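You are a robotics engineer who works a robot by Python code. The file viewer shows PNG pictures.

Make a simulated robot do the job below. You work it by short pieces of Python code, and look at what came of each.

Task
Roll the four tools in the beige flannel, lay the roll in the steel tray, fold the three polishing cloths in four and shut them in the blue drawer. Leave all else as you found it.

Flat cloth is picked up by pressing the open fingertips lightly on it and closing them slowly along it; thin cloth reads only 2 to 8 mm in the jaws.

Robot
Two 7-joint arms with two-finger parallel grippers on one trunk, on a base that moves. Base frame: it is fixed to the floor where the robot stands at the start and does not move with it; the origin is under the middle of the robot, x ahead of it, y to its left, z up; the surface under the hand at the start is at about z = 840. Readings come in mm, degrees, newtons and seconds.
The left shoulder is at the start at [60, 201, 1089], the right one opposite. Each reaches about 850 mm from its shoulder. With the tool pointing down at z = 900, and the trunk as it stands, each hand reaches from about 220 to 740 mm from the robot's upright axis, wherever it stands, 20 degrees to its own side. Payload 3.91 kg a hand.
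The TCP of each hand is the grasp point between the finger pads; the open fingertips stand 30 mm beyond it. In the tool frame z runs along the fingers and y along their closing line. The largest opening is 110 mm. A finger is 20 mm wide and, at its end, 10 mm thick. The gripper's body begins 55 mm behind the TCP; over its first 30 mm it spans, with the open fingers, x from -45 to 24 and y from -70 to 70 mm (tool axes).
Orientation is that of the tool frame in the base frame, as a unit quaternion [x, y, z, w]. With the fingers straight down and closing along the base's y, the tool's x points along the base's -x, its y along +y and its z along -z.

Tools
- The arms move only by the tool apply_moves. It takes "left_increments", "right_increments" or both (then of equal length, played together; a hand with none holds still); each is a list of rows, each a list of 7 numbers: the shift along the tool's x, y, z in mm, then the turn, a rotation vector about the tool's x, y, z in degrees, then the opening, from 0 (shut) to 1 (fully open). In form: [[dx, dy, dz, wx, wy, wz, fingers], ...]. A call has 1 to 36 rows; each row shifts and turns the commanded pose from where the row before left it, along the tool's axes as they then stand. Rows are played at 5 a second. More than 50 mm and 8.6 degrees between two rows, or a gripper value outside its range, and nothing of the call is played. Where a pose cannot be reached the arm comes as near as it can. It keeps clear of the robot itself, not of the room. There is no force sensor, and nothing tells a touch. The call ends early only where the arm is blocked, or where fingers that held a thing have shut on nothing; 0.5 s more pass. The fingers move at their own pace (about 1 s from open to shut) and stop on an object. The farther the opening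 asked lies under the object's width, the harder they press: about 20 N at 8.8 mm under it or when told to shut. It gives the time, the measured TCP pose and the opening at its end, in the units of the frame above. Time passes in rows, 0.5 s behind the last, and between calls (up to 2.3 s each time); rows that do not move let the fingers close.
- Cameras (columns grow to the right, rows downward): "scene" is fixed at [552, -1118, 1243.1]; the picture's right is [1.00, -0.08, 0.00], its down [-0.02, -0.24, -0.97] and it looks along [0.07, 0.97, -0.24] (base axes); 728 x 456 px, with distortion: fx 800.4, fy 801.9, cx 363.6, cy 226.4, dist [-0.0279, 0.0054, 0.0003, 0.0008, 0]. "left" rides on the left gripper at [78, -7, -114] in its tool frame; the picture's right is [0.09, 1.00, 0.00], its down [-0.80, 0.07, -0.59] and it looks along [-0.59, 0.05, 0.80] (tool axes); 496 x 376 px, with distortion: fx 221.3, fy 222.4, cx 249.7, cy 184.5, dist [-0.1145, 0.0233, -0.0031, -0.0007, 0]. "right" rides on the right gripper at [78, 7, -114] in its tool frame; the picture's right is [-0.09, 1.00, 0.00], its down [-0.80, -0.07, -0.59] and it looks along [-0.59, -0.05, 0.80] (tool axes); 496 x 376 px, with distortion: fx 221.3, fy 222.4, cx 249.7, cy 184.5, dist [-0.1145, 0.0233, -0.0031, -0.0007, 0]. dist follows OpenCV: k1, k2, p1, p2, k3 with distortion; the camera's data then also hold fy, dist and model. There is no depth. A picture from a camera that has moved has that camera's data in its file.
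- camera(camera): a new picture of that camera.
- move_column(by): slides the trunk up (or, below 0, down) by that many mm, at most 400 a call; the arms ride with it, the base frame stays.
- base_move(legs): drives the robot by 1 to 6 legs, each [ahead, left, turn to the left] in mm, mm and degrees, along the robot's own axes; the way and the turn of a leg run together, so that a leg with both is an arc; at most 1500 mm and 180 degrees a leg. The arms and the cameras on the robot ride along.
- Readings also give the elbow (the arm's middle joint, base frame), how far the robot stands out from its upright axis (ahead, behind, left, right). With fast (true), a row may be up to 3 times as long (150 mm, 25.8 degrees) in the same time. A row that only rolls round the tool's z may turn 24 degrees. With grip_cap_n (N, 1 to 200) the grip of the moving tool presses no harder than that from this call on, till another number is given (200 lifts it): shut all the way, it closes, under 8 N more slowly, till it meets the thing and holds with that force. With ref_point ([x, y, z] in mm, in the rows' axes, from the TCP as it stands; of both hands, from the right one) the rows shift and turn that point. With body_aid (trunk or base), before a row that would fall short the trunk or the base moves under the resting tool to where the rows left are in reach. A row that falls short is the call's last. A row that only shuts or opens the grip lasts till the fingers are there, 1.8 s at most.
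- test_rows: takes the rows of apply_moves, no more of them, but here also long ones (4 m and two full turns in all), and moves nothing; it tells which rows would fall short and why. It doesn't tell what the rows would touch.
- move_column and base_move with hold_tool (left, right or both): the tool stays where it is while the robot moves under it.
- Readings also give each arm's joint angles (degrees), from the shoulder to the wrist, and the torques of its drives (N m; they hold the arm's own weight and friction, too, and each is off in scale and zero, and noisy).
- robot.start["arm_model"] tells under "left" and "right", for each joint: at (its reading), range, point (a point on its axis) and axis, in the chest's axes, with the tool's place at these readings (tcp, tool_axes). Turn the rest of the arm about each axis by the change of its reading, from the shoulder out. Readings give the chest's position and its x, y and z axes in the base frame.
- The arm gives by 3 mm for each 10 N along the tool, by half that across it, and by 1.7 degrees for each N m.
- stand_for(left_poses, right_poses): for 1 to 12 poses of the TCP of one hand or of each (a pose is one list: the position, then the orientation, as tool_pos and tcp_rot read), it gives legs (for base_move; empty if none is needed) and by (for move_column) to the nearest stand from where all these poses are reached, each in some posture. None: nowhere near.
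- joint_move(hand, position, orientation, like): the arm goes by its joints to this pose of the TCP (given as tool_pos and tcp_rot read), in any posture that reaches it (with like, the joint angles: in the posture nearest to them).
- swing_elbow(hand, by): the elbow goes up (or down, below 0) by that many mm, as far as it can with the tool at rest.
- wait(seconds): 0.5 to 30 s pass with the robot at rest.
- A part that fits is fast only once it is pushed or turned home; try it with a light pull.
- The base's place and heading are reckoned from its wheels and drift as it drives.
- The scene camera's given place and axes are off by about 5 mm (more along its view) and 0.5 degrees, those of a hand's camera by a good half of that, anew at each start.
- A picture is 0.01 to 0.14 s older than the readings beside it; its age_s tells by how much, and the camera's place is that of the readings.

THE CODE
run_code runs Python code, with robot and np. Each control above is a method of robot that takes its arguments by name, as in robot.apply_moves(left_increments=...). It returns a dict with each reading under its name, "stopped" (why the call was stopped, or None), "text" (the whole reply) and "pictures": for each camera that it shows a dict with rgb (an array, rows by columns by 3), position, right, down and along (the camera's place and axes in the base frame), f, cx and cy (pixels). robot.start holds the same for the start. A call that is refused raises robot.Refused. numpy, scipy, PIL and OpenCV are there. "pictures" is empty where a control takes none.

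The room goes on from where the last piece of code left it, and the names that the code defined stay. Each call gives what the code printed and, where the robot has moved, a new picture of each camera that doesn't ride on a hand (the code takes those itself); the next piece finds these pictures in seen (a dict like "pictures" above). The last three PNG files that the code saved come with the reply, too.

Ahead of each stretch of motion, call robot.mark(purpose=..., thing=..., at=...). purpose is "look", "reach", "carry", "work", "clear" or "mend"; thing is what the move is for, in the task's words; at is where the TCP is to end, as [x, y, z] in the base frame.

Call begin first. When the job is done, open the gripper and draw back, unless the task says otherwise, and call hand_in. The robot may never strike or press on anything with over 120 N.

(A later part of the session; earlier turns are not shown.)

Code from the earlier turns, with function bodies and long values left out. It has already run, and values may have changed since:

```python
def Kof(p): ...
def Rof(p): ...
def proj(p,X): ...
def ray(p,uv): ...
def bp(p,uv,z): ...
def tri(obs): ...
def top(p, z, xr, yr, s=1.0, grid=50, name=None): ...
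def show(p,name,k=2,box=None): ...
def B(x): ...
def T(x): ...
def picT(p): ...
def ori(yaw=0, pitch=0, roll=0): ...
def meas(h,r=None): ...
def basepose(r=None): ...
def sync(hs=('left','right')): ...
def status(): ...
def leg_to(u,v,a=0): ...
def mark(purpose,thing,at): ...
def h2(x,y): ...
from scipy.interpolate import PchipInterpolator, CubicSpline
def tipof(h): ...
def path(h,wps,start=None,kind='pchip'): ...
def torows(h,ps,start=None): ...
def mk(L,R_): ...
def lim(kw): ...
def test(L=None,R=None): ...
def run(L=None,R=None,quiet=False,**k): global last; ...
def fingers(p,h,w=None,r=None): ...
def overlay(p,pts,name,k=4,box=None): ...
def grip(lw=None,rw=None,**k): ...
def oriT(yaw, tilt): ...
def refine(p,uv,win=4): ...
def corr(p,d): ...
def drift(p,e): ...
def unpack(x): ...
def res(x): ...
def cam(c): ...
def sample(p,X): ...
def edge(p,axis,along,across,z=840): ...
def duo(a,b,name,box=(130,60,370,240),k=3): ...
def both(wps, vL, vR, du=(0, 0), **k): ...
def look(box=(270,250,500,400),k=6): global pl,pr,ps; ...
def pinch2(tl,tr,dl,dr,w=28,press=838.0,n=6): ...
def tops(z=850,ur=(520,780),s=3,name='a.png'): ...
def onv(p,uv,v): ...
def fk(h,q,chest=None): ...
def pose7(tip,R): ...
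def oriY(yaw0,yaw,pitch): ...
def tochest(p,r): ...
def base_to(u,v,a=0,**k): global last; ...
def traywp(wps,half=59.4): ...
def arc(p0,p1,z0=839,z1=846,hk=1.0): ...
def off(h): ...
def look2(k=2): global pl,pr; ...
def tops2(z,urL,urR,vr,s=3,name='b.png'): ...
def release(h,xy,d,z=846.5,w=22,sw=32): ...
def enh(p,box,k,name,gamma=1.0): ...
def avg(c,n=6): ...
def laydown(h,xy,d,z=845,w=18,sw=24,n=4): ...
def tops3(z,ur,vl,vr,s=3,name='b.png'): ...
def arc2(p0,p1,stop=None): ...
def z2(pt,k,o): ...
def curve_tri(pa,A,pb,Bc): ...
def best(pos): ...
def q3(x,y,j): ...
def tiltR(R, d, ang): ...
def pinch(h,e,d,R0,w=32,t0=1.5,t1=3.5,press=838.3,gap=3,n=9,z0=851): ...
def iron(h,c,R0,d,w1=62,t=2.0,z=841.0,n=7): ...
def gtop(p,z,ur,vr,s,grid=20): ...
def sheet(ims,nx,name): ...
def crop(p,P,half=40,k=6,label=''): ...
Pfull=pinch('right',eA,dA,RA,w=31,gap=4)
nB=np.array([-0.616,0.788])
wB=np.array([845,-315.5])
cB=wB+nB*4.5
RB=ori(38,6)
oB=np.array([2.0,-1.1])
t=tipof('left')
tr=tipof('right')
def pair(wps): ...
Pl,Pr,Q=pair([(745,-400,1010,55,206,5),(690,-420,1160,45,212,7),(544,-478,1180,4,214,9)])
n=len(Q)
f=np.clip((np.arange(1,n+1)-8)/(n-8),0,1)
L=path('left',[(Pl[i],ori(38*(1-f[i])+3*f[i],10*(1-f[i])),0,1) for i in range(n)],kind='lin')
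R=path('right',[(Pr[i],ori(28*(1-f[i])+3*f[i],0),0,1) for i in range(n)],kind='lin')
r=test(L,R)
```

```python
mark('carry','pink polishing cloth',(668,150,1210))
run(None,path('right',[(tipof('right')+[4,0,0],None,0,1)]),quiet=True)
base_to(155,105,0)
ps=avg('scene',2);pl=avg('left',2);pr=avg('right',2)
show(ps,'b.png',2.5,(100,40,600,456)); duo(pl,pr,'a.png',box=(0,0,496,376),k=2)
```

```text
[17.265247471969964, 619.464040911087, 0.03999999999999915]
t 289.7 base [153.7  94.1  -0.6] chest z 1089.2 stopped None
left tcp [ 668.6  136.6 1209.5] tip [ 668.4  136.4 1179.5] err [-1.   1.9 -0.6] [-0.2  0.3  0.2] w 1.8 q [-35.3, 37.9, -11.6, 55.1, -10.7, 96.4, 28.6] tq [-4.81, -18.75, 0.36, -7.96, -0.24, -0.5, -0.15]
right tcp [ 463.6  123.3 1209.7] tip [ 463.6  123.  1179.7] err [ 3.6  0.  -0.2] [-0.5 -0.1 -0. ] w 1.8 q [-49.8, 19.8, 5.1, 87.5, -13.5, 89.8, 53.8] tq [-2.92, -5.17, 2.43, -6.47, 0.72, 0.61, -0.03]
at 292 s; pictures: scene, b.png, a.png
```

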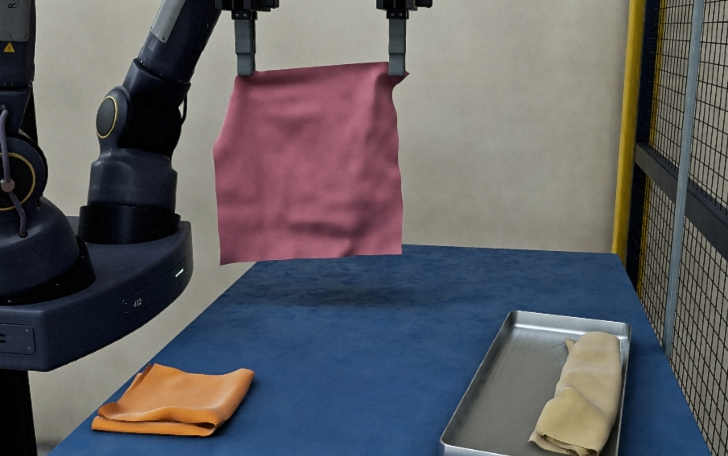

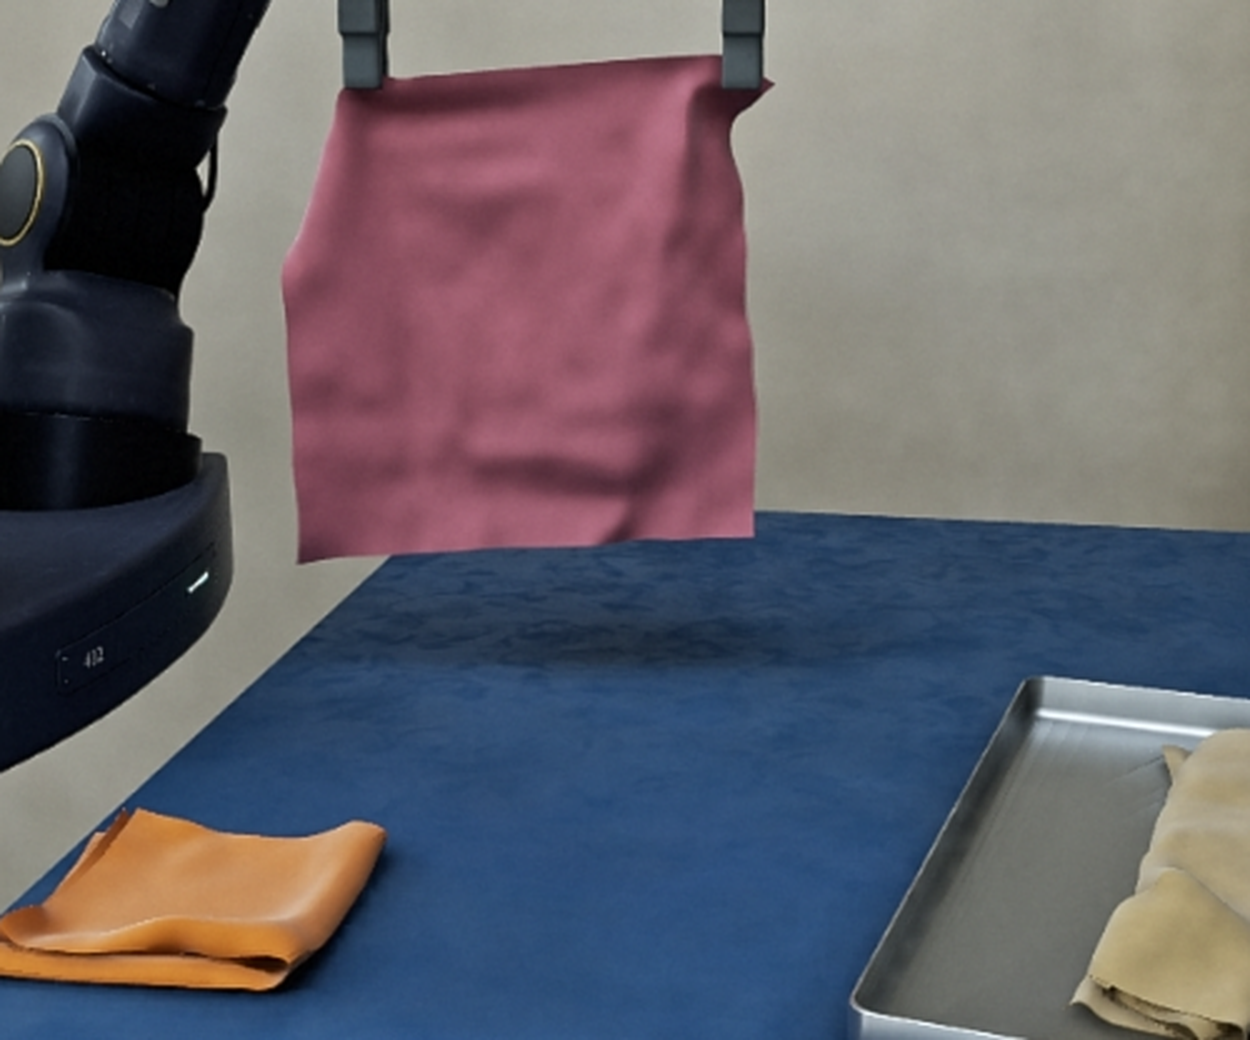

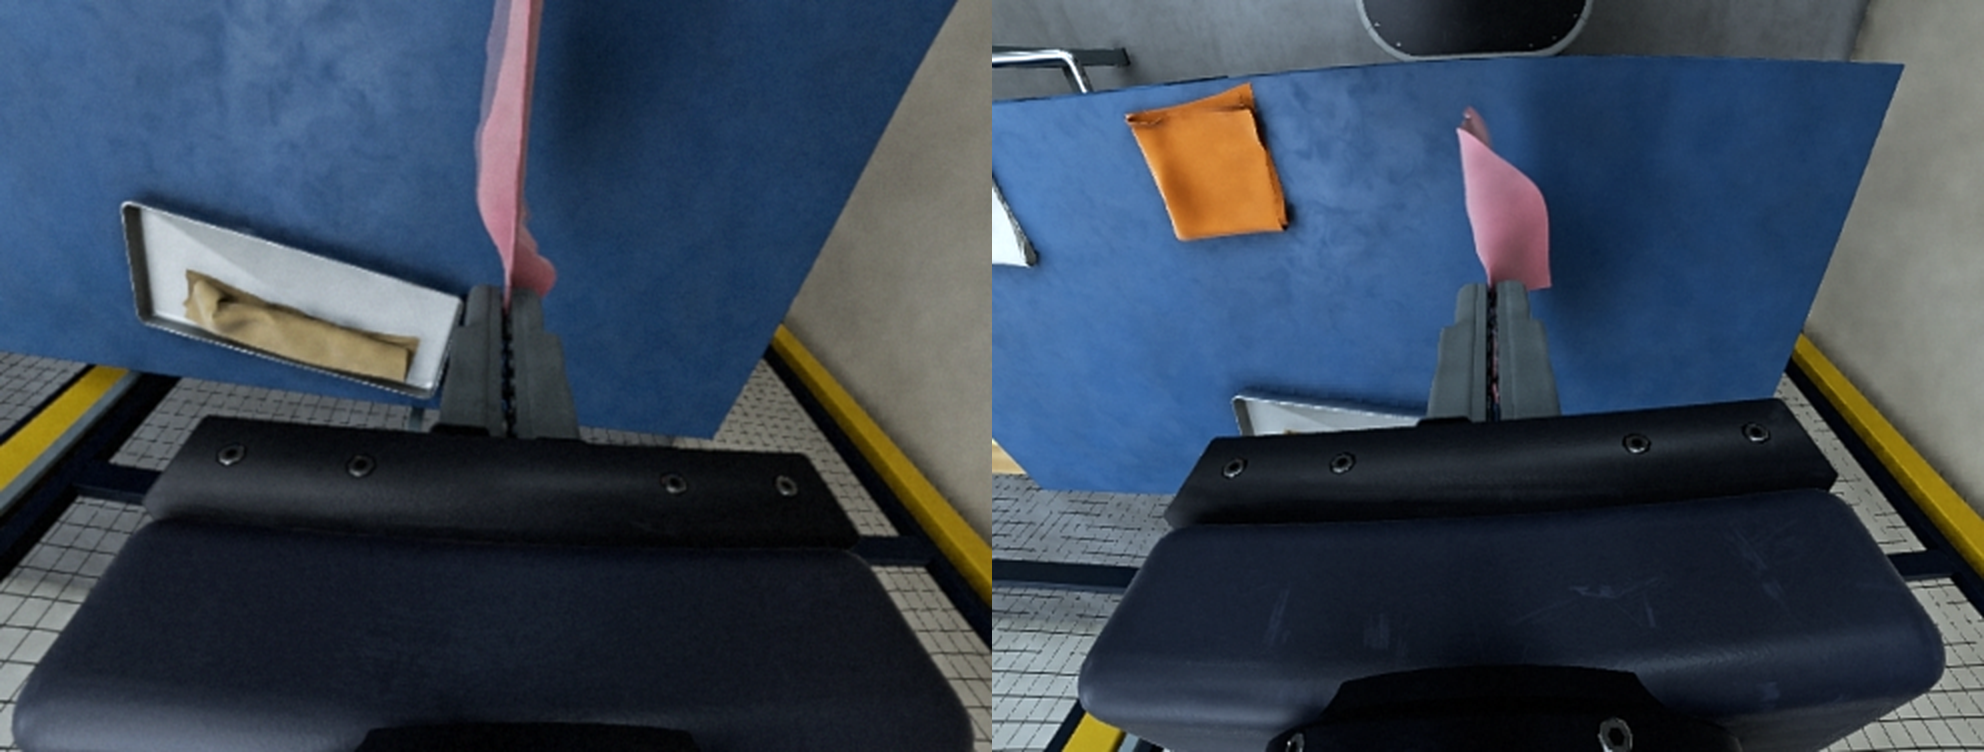

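```python
def onplane(p,uv,P0,nrm):
    d=ray(p,uv)[0]; t=((np.array(P0)-p['position'])@nrm)/(d@nrm); return p['position']+t*d
tl_,tr_=meas('left')[0],meas('right')[0]; e=(tl_-tr_); e[2]=0; e/=np.linalg.norm(e); nrm=np.array([-e[1],e[0],0])
for nm,(x,y) in dict(botnear=(299,563),botfar=(753,536),knee=(283,275),topnear=(385,80),topfar=(722,56),tipB=(774,83),rf=(363,89),lf=(742,89),edgefar=(752,350)).items():
    print(nm,onplane(ps,(100+x/2.5-.5,40+y/2.5-.5),tl_,nrm).round(0))
enh(avg('scene',6),(195,50,295,170),8,'a.png',0.6); enh(avg('right',4),(205,40,305,160),8,'b.png',1.0)
```

```text
botnear [411. 120. 908.]
botfar [675. 137. 931.]
knee [ 410.  120. 1076.]
topnear [ 472.  124. 1184.]
topfar [ 656.  136. 1197.]
tipB [ 684.  138. 1183.]
rf [ 460.  123. 1179.]
lf [ 667.  136. 1180.]
edgefar [ 674.  137. 1038.]
at 292 s; pictures: a.png, b.png
```

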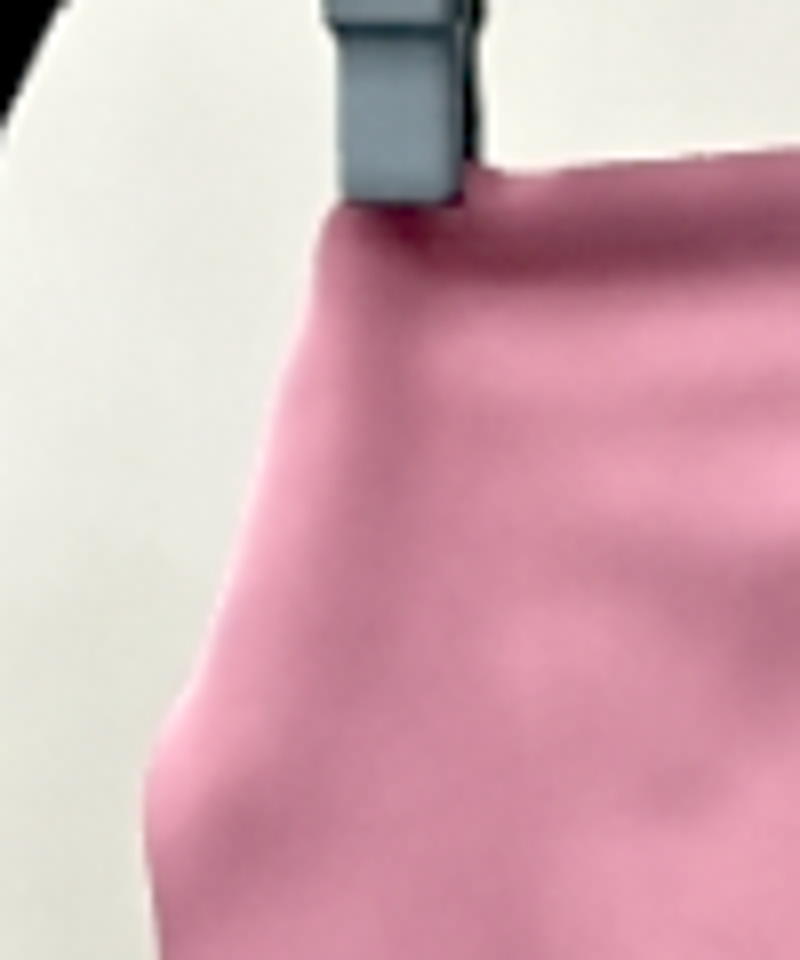

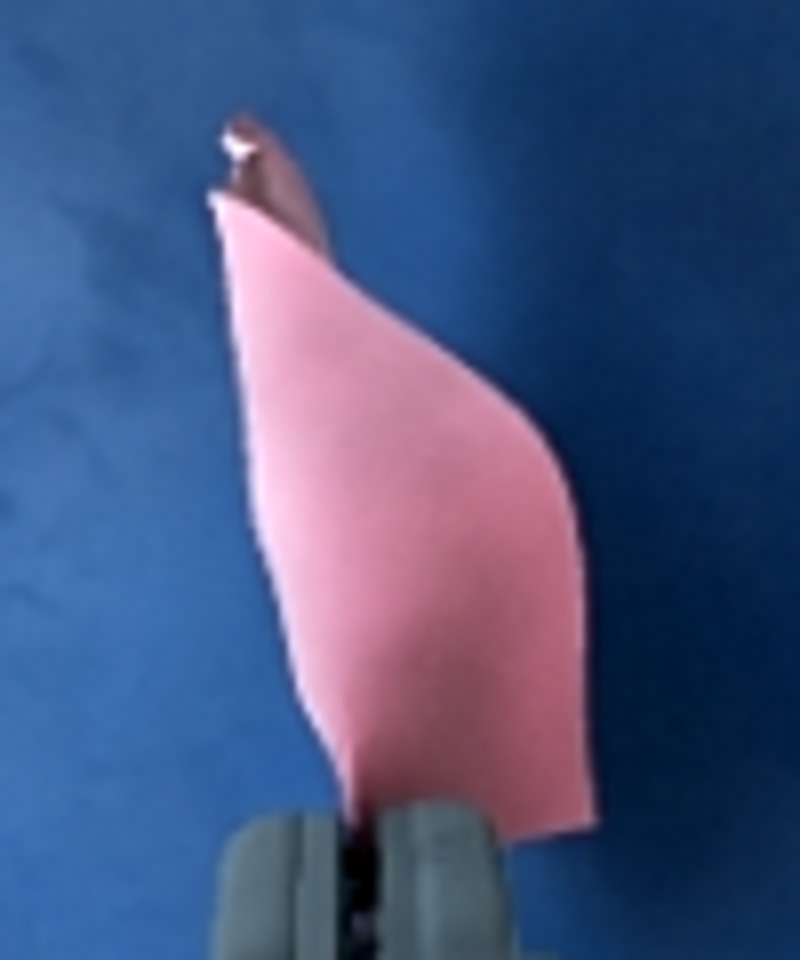

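```python
mark('work','pink polishing cloth',(690,172,962))
uL,uR=690,482
vs=[(40,1165,3),(-55,1130,5),(-55,1122,2),(-25,1092,3),(65,1025,5),(172,948,6)]
L=path('left',[((uL,v+(3 if i<1 else 0),z-(10 if i==0 else 17)),ori(0),0,n) for i,(v,z,n) in enumerate(vs)])
R=path('right',[((uR,v,z),ori(0),0,n) for v,z,n in vs])
print(tipof('left'),tipof('right'))
r=test(L,R)
if 'every row' in r['text']:
    run(L,R); ps=avg('scene',3); pl=avg('left',2);pr=avg('right',2)
    show(ps,'b.png',4,(130,200,450,420)); duo(pl,pr,'a.png',box=(0,0,496,376),k=2); top(ps,842,(380,760),(-120,240),2.5,grid=20,name='c.png')
```

```text
[ 669.6  134.6 1180.1] [ 460.   123.2 1179.9]
{'left_increments': (np.float64(36.0), np.float64(0.8), 24), 'right_increments': (np.float64(32.3), np.float64(0.8), 24)}
every row is in reach
t 298.0 base [153.7  93.5  -0.6] chest z 1089.2 stopped None
left tcp [687.7 173.4 960.1] tip [687.6 173.3 930.1] err [-2.3  1.4 -0.9] [-0.1  0.2  0.1] w 1.8 q [-23.8, 47.5, -12.3, 82.6, -12.3, 56.6, 23.1] tq [-6.18, -22.6, 0.77, -6.27, -0.03, -0.12, -0.08]
right tcp [484.9 170.6 977.6] tip [484.9 170.4 947.6] err [ 2.9 -1.4 -0.4] [-0.3 -0.   0.2] w 1.8 q [-47.5, 42.0, 1.1, 104.4, -18.6, 50.6, 61.5] tq [-3.86, -8.42, 1.99, -5.05, 0.09, 0.27, 0.0]
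at 298 s; pictures: scene, b.png, a.png, c.png
```

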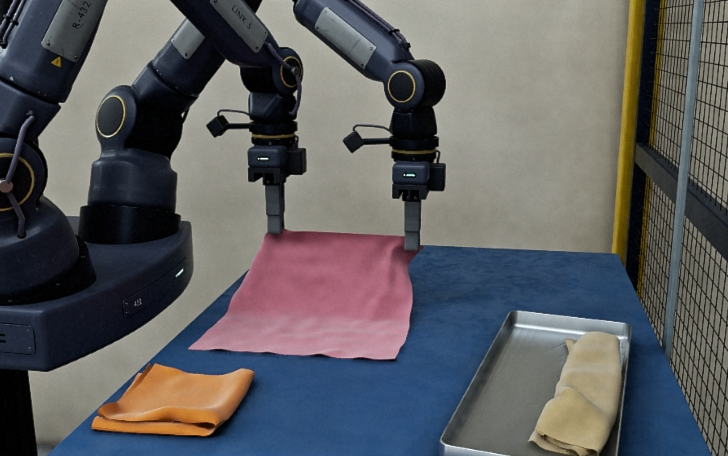

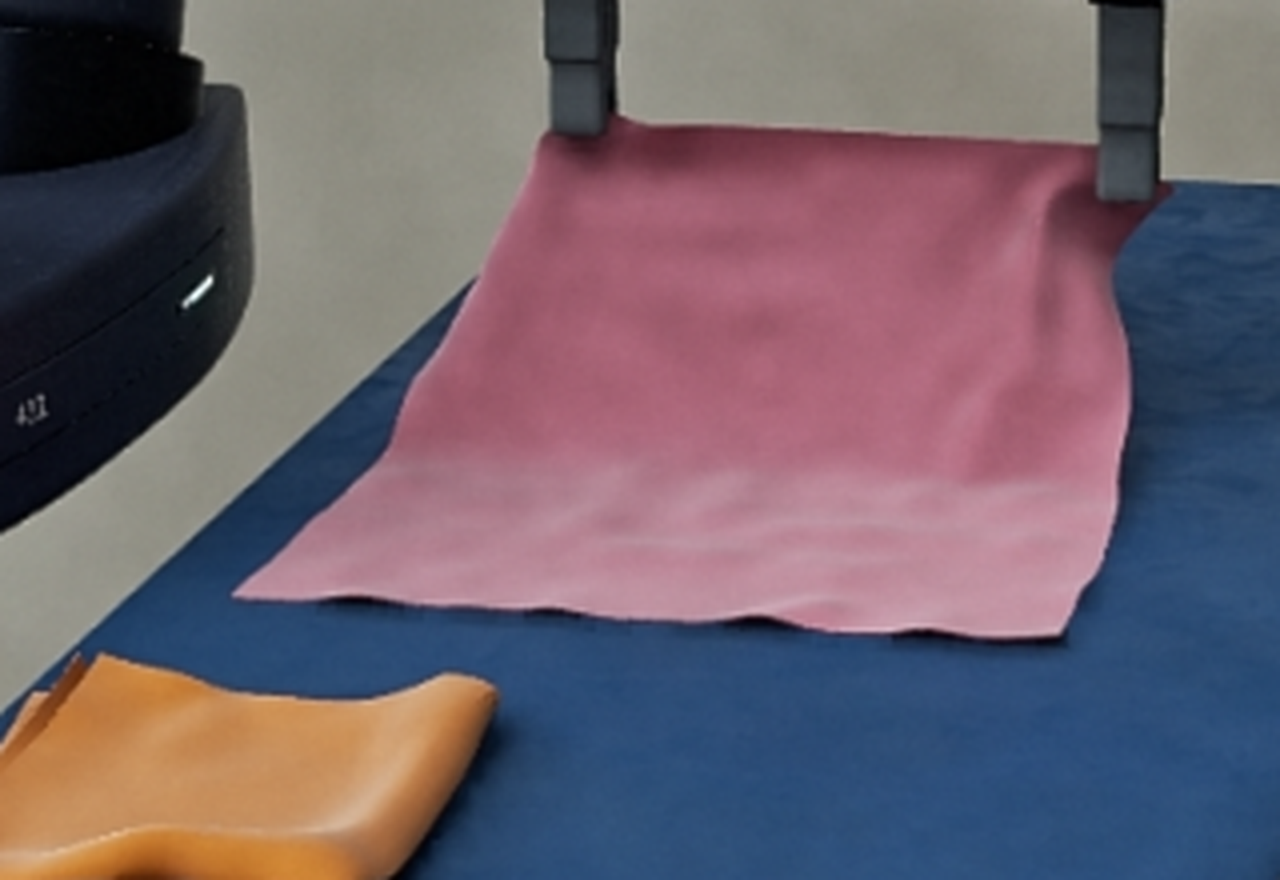

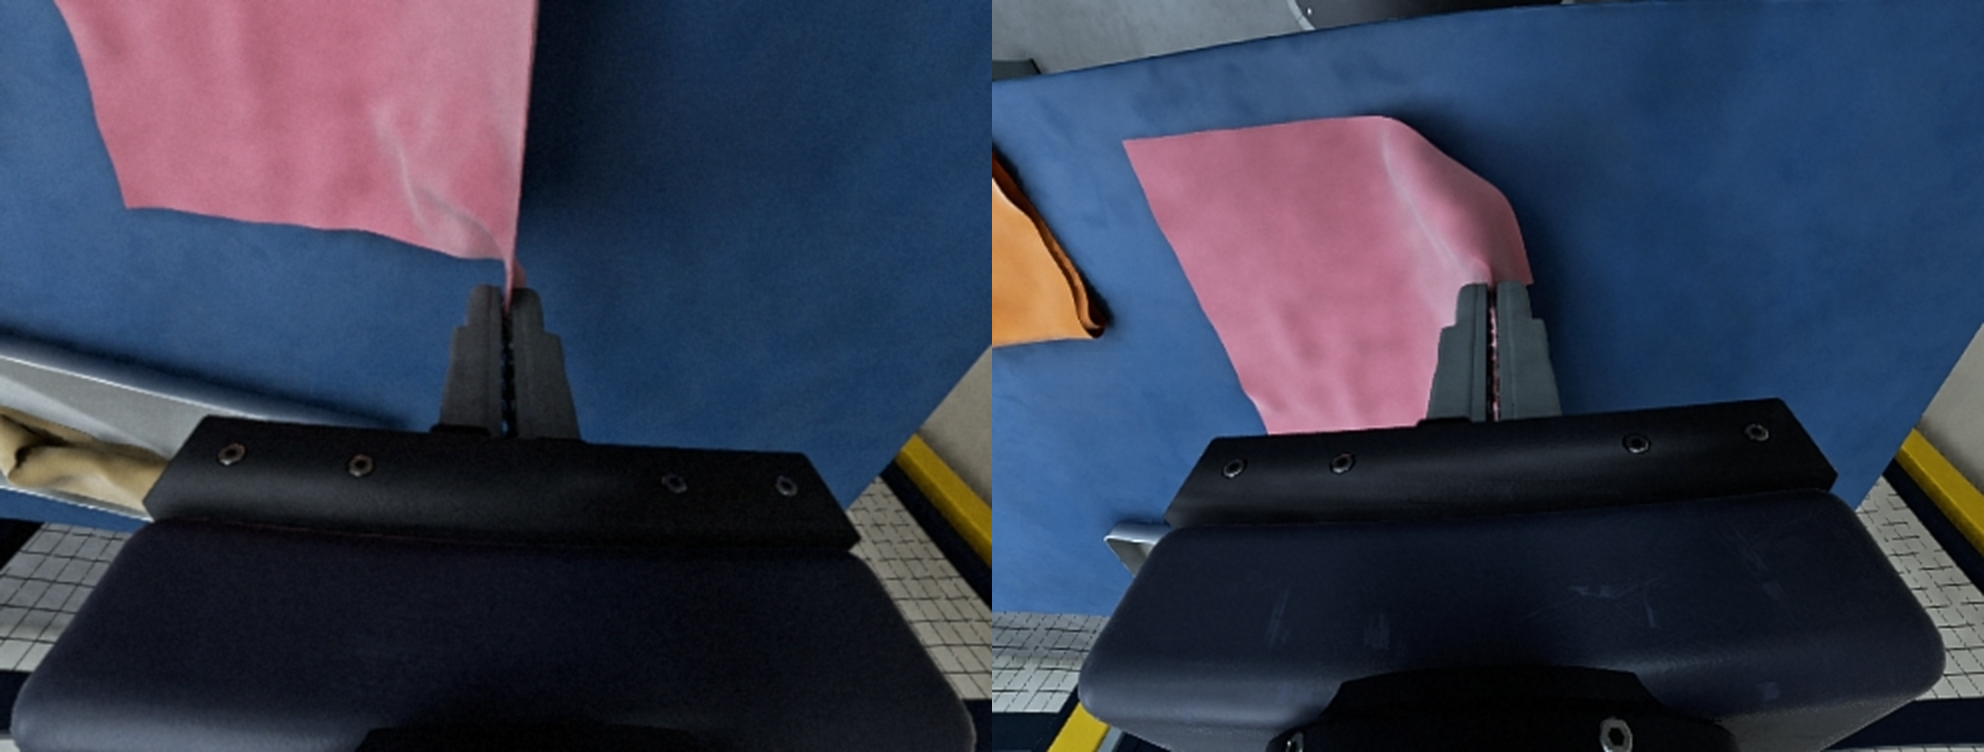

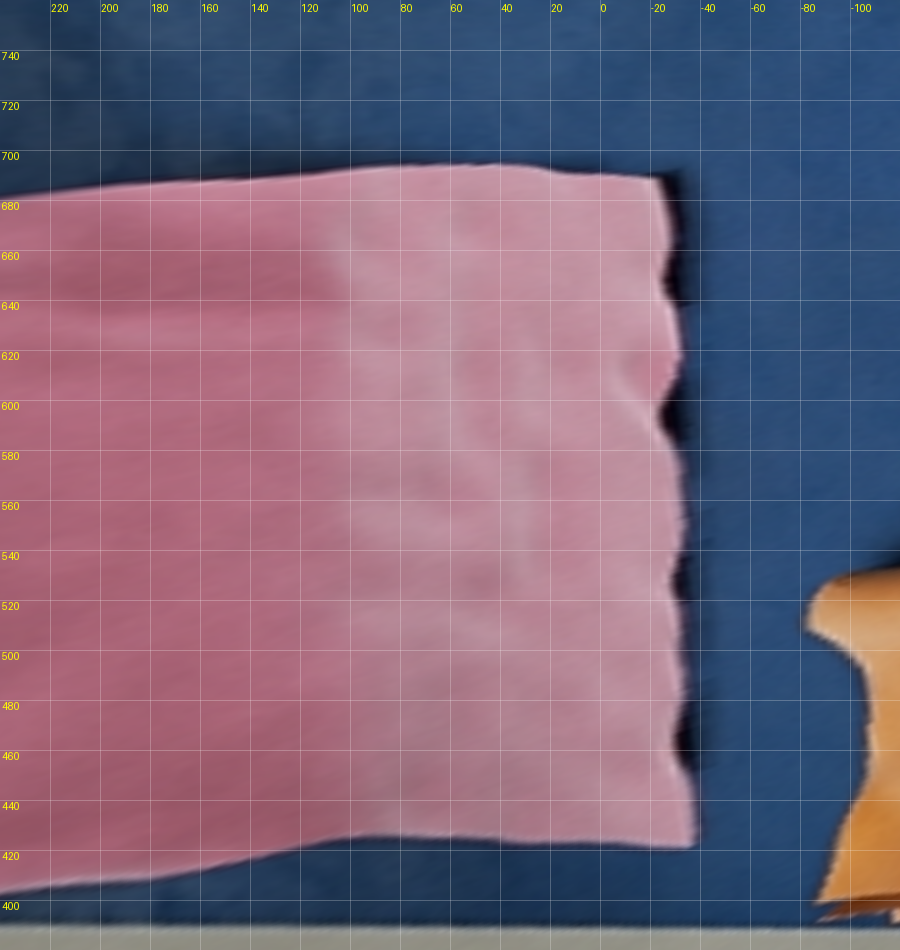

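```python
tops3(842,(370,740),(-80,260),(-80,260),s=2.6)
print('C far',bp(pl,(62.5,104),843),'D near',bp(pr,((1123-992)/2,70.5),841.5))
```

```text
C far [[689.6 -30.  843. ]] D near [[420.2 -30.3 841.5]]
at 298 s; pictures: b.png
```

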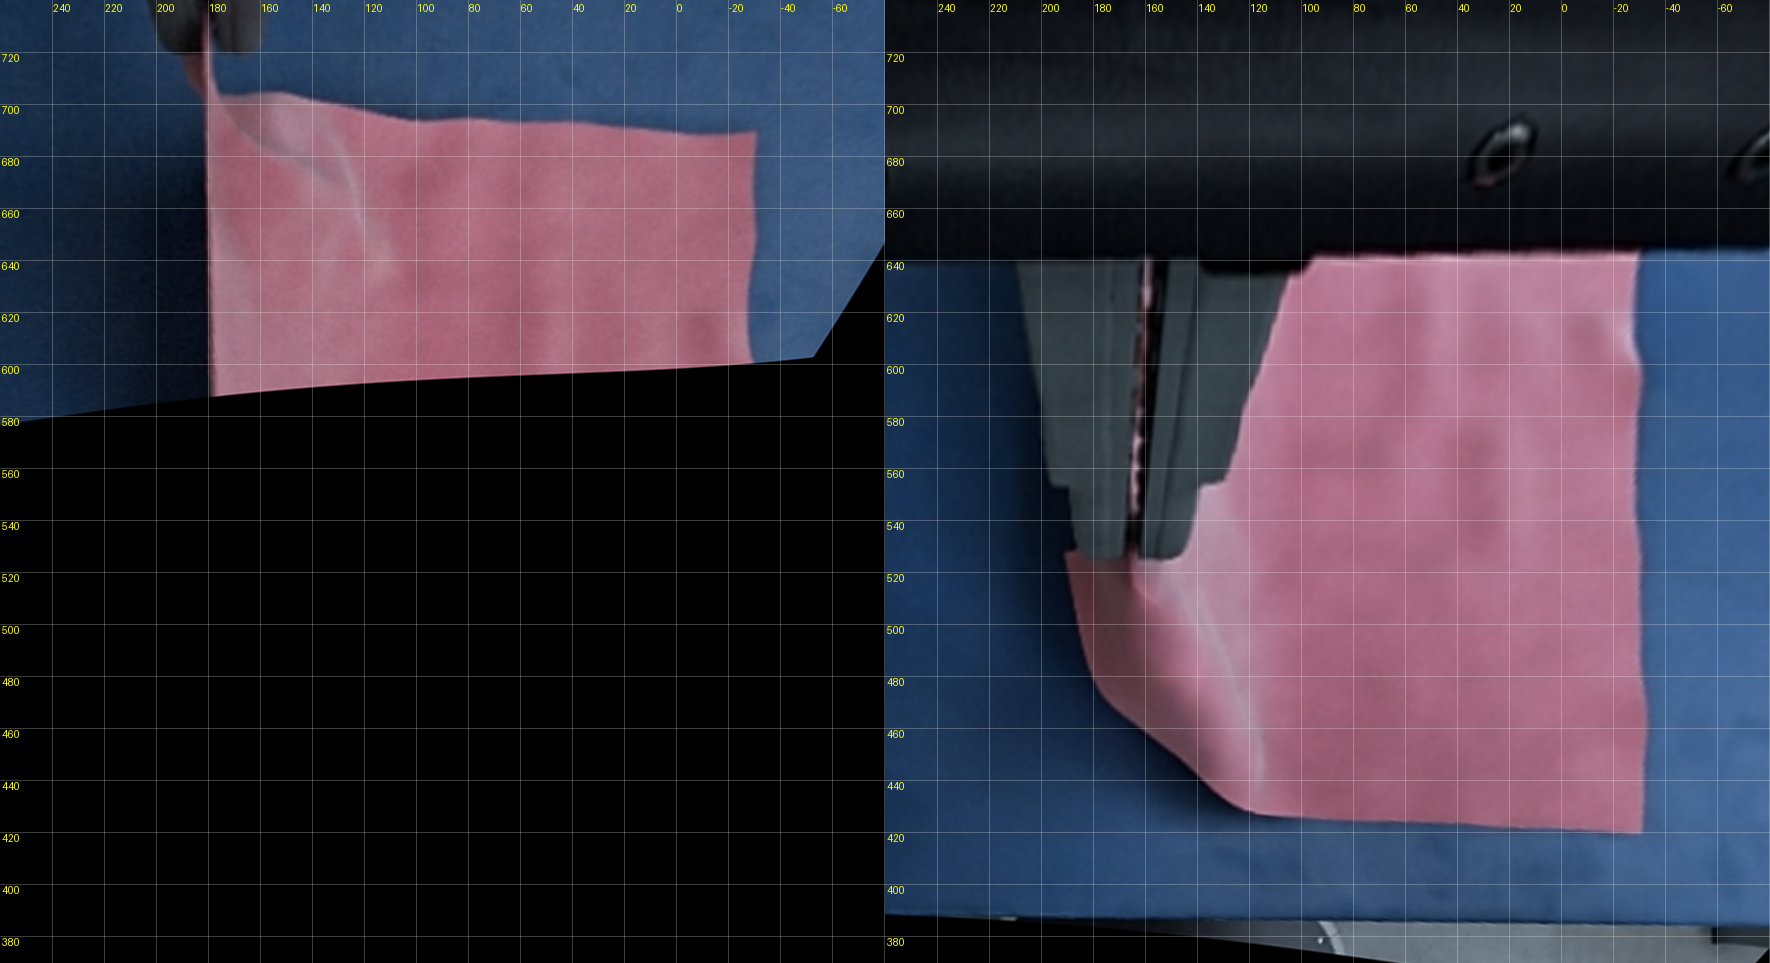

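```python
mark('work','pink polishing cloth',(677,-10,876))
L=path('left',[((686,104,941),ori(0),0,4),((683,63,922),None,0,2),((680,29,892),None,0,2)])
R=path('right',[((478,104,952),ori(0),0,4),((475,59,930),None,0,2),((472,21,897),None,0,2)])
r=test(L,R)
if 'every row' in r['text']:
    run(L,R); ps=avg('scene',3); pl=avg('left',2);pr=avg('right',2)
    show(ps,'b.png',4,(130,200,450,420)); duo(pl,pr,'a.png',box=(0,0,496,376),k=2); tops3(842,(370,740),(-80,180),(-80,180),s=2.6,name='c.png')
```

```text
{'left_increments': (np.float64(24.0), np.float64(0.0), 8), 'right_increments': (np.float64(26.9), np.float64(0.0), 8)}
every row is in reach
t 300.7 base [153.7  93.5  -0.6] chest z 1089.3 stopped None
left tcp [678.3  29.6 921.9] tip [678.2  29.5 891.9] err [-1.7  0.6 -0.1] [-0.1  0.2  0.2] w 1.8 q [-34.7, 62.3, -10.1, 70.8, -9.9, 57.6, 36.1] tq [-6.34, -25.25, 0.45, -6.31, -0.08, -0.16, -0.1]
right tcp [476.1  19.7 927. ] tip [476.1  19.5 897. ] err [ 4.1 -1.3 -0. ] [-0.3 -0.   0.2] w 1.8 q [-34.2, 32.4, -6.7, 126.5, -26.6, 34.0, 51.0] tq [-3.56, -6.49, 1.95, -2.45, 0.13, 0.24, -0.03]
at 301 s; pictures: scene, b.png, a.png, c.png
```

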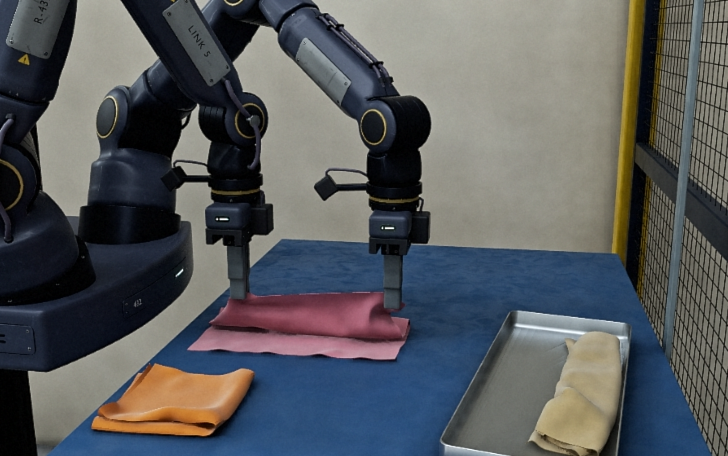

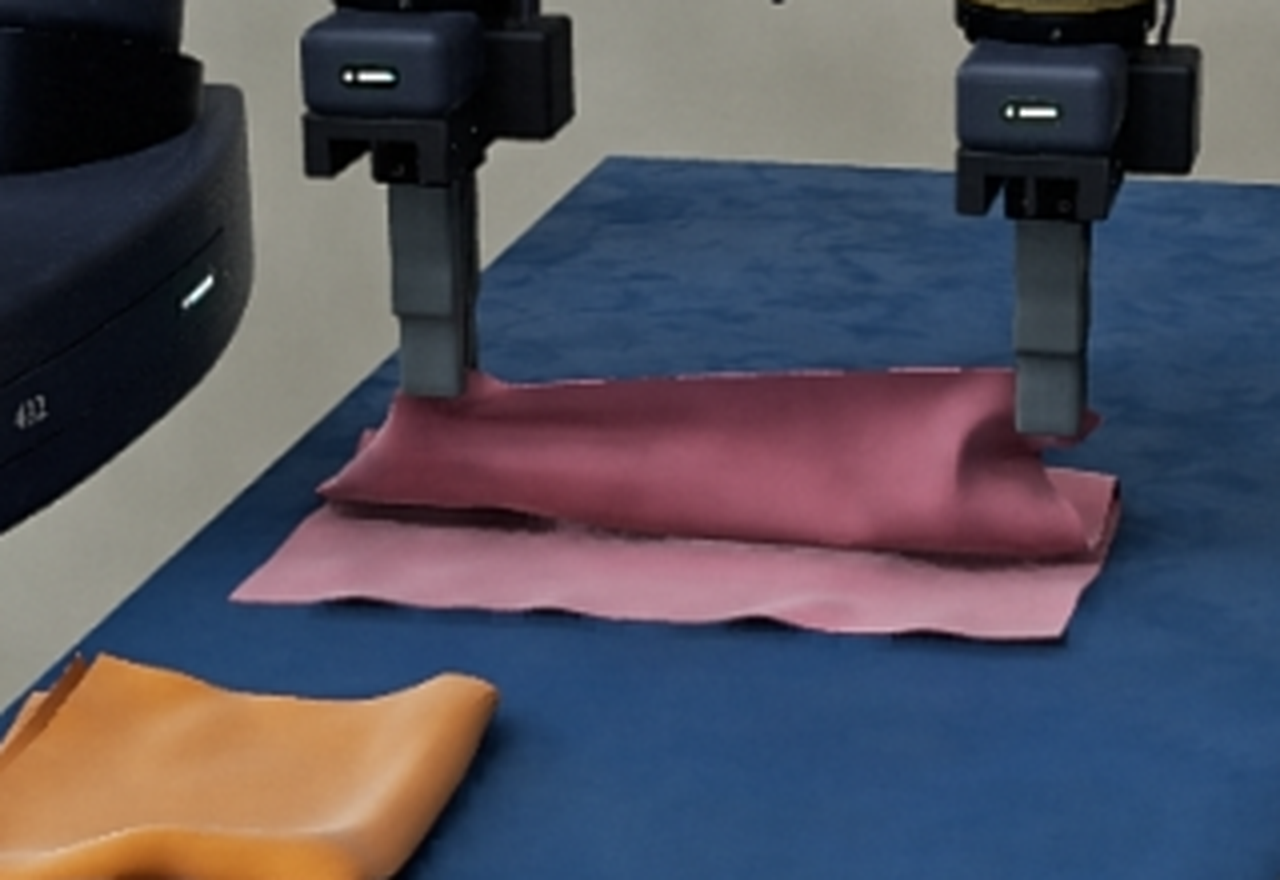

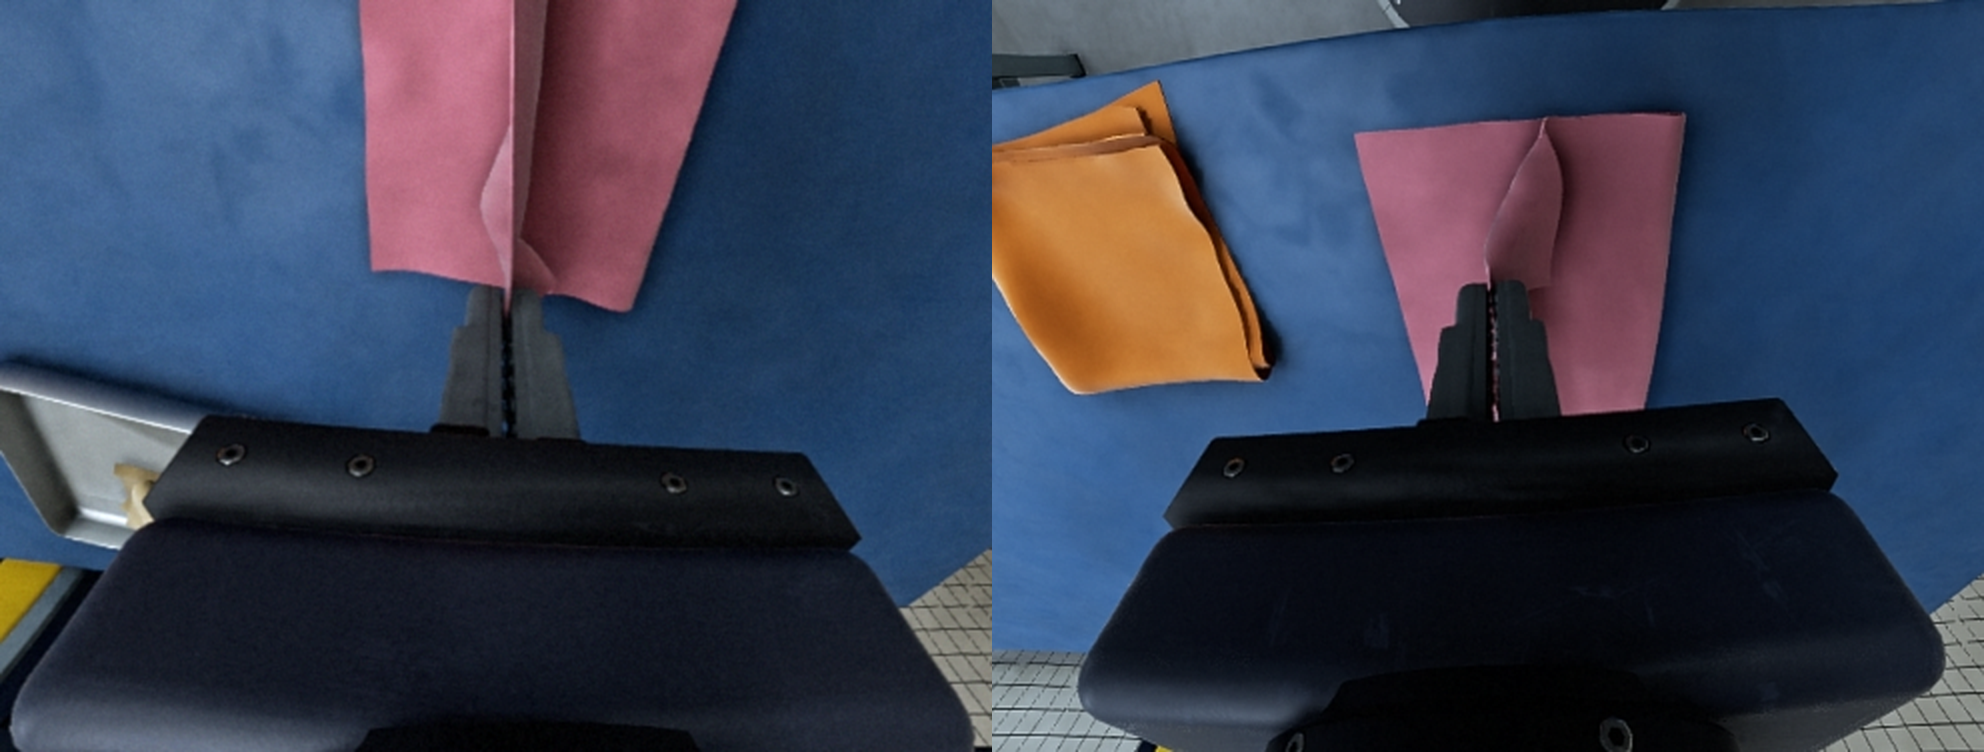

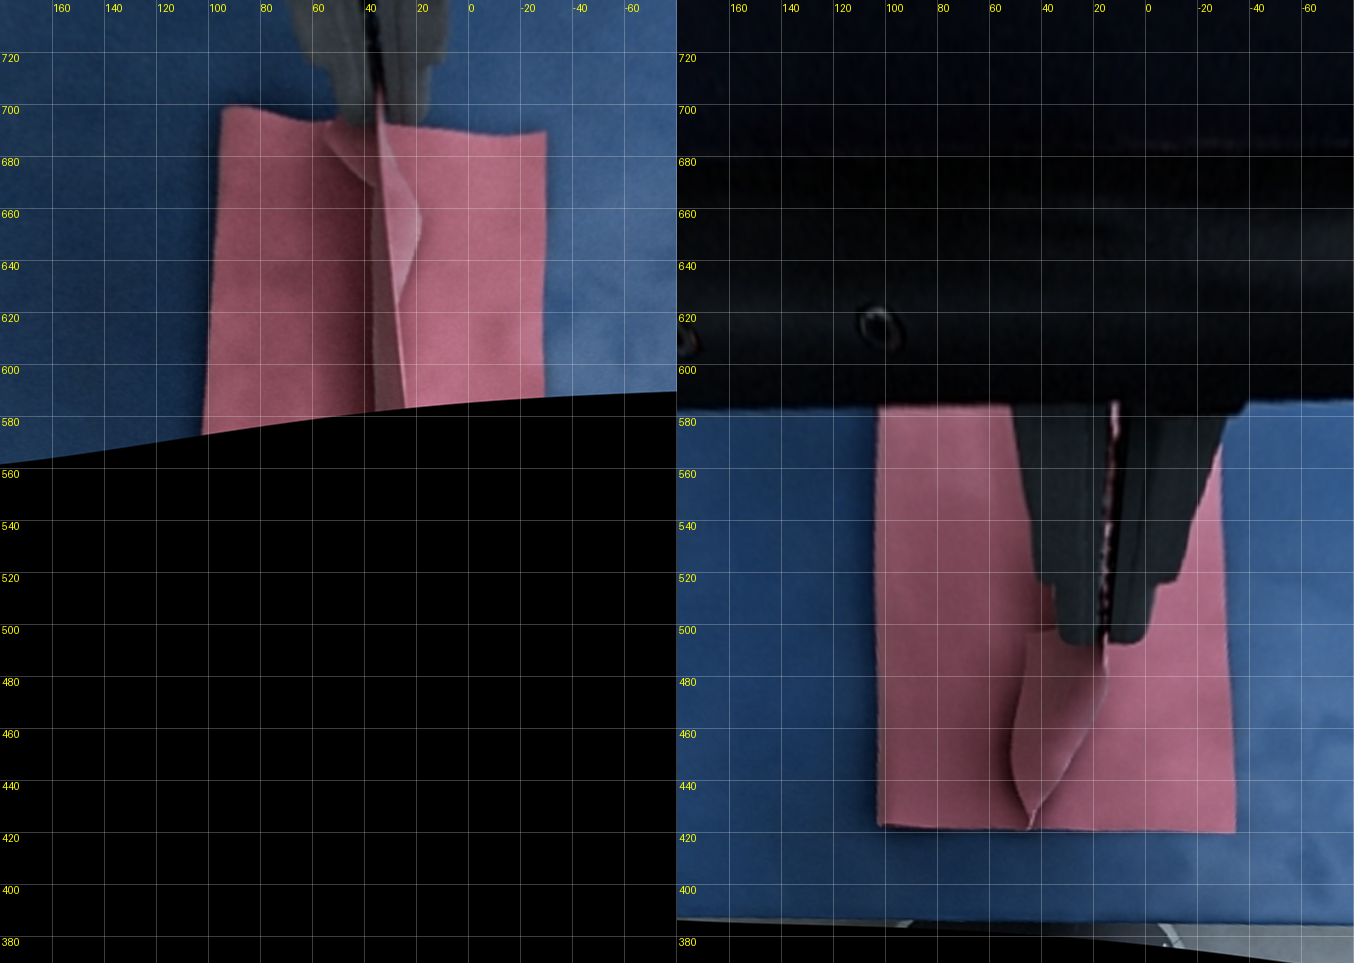

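```python
mark('work','pink polishing cloth',(677,-35,905))
dd=np.array([0,-1.])
xl=np.array([677,-12.])+off('left'); xr=np.array([473,-23.])+off('right')
L=laydown('left',xl,dd,z=845.8,w=20,sw=24,n=4); R=laydown('right',xr,dd,z=846,w=20,sw=20,n=4)
r=test(L,R)
if 'every row' in r['text']:
    run(L,R); ps=avg('scene',3); pl=avg('left',2);pr=avg('right',2)
    show(ps,'b.png',4,(130,200,450,420)); duo(pl,pr,'a.png',box=(0,0,496,376),k=2); tops3(842,(370,740),(-80,180),(-80,180),s=2.6,name='c.png')
```

```text
{'left_increments': (np.float64(20.3), np.float64(0.0), 15), 'right_increments': (np.float64(20.3), np.float64(0.0), 15)}
every row is in reach
t 305.6 base [153.7  93.5  -0.6] chest z 1089.3 stopped None
left tcp [676.6 -39.7 906.4] tip [676.7 -39.8 876.4] err [-2.1  0.9  0.6] [-0.1 -0.   0.2] w 28.0 q [-38.8, 71.2, -9.1, 59.4, -8.6, 61.5, 40.7] tq [-6.19, -26.68, 0.64, -6.3, 0.04, 0.12, -0.1]
right tcp [471.9 -48.1 906.5] tip [471.8 -48.3 876.5] err [ 2.9 -2.4  0.5] [-0.5  0.1  0.1] w 28.0 q [-25.7, 29.8, -11.8, 132.2, -31.8, 27.5, 43.8] tq [-2.9, -5.62, 1.86, -2.6, 0.03, 0.07, -0.08]
at 306 s; pictures: scene, b.png, a.png, c.png
```

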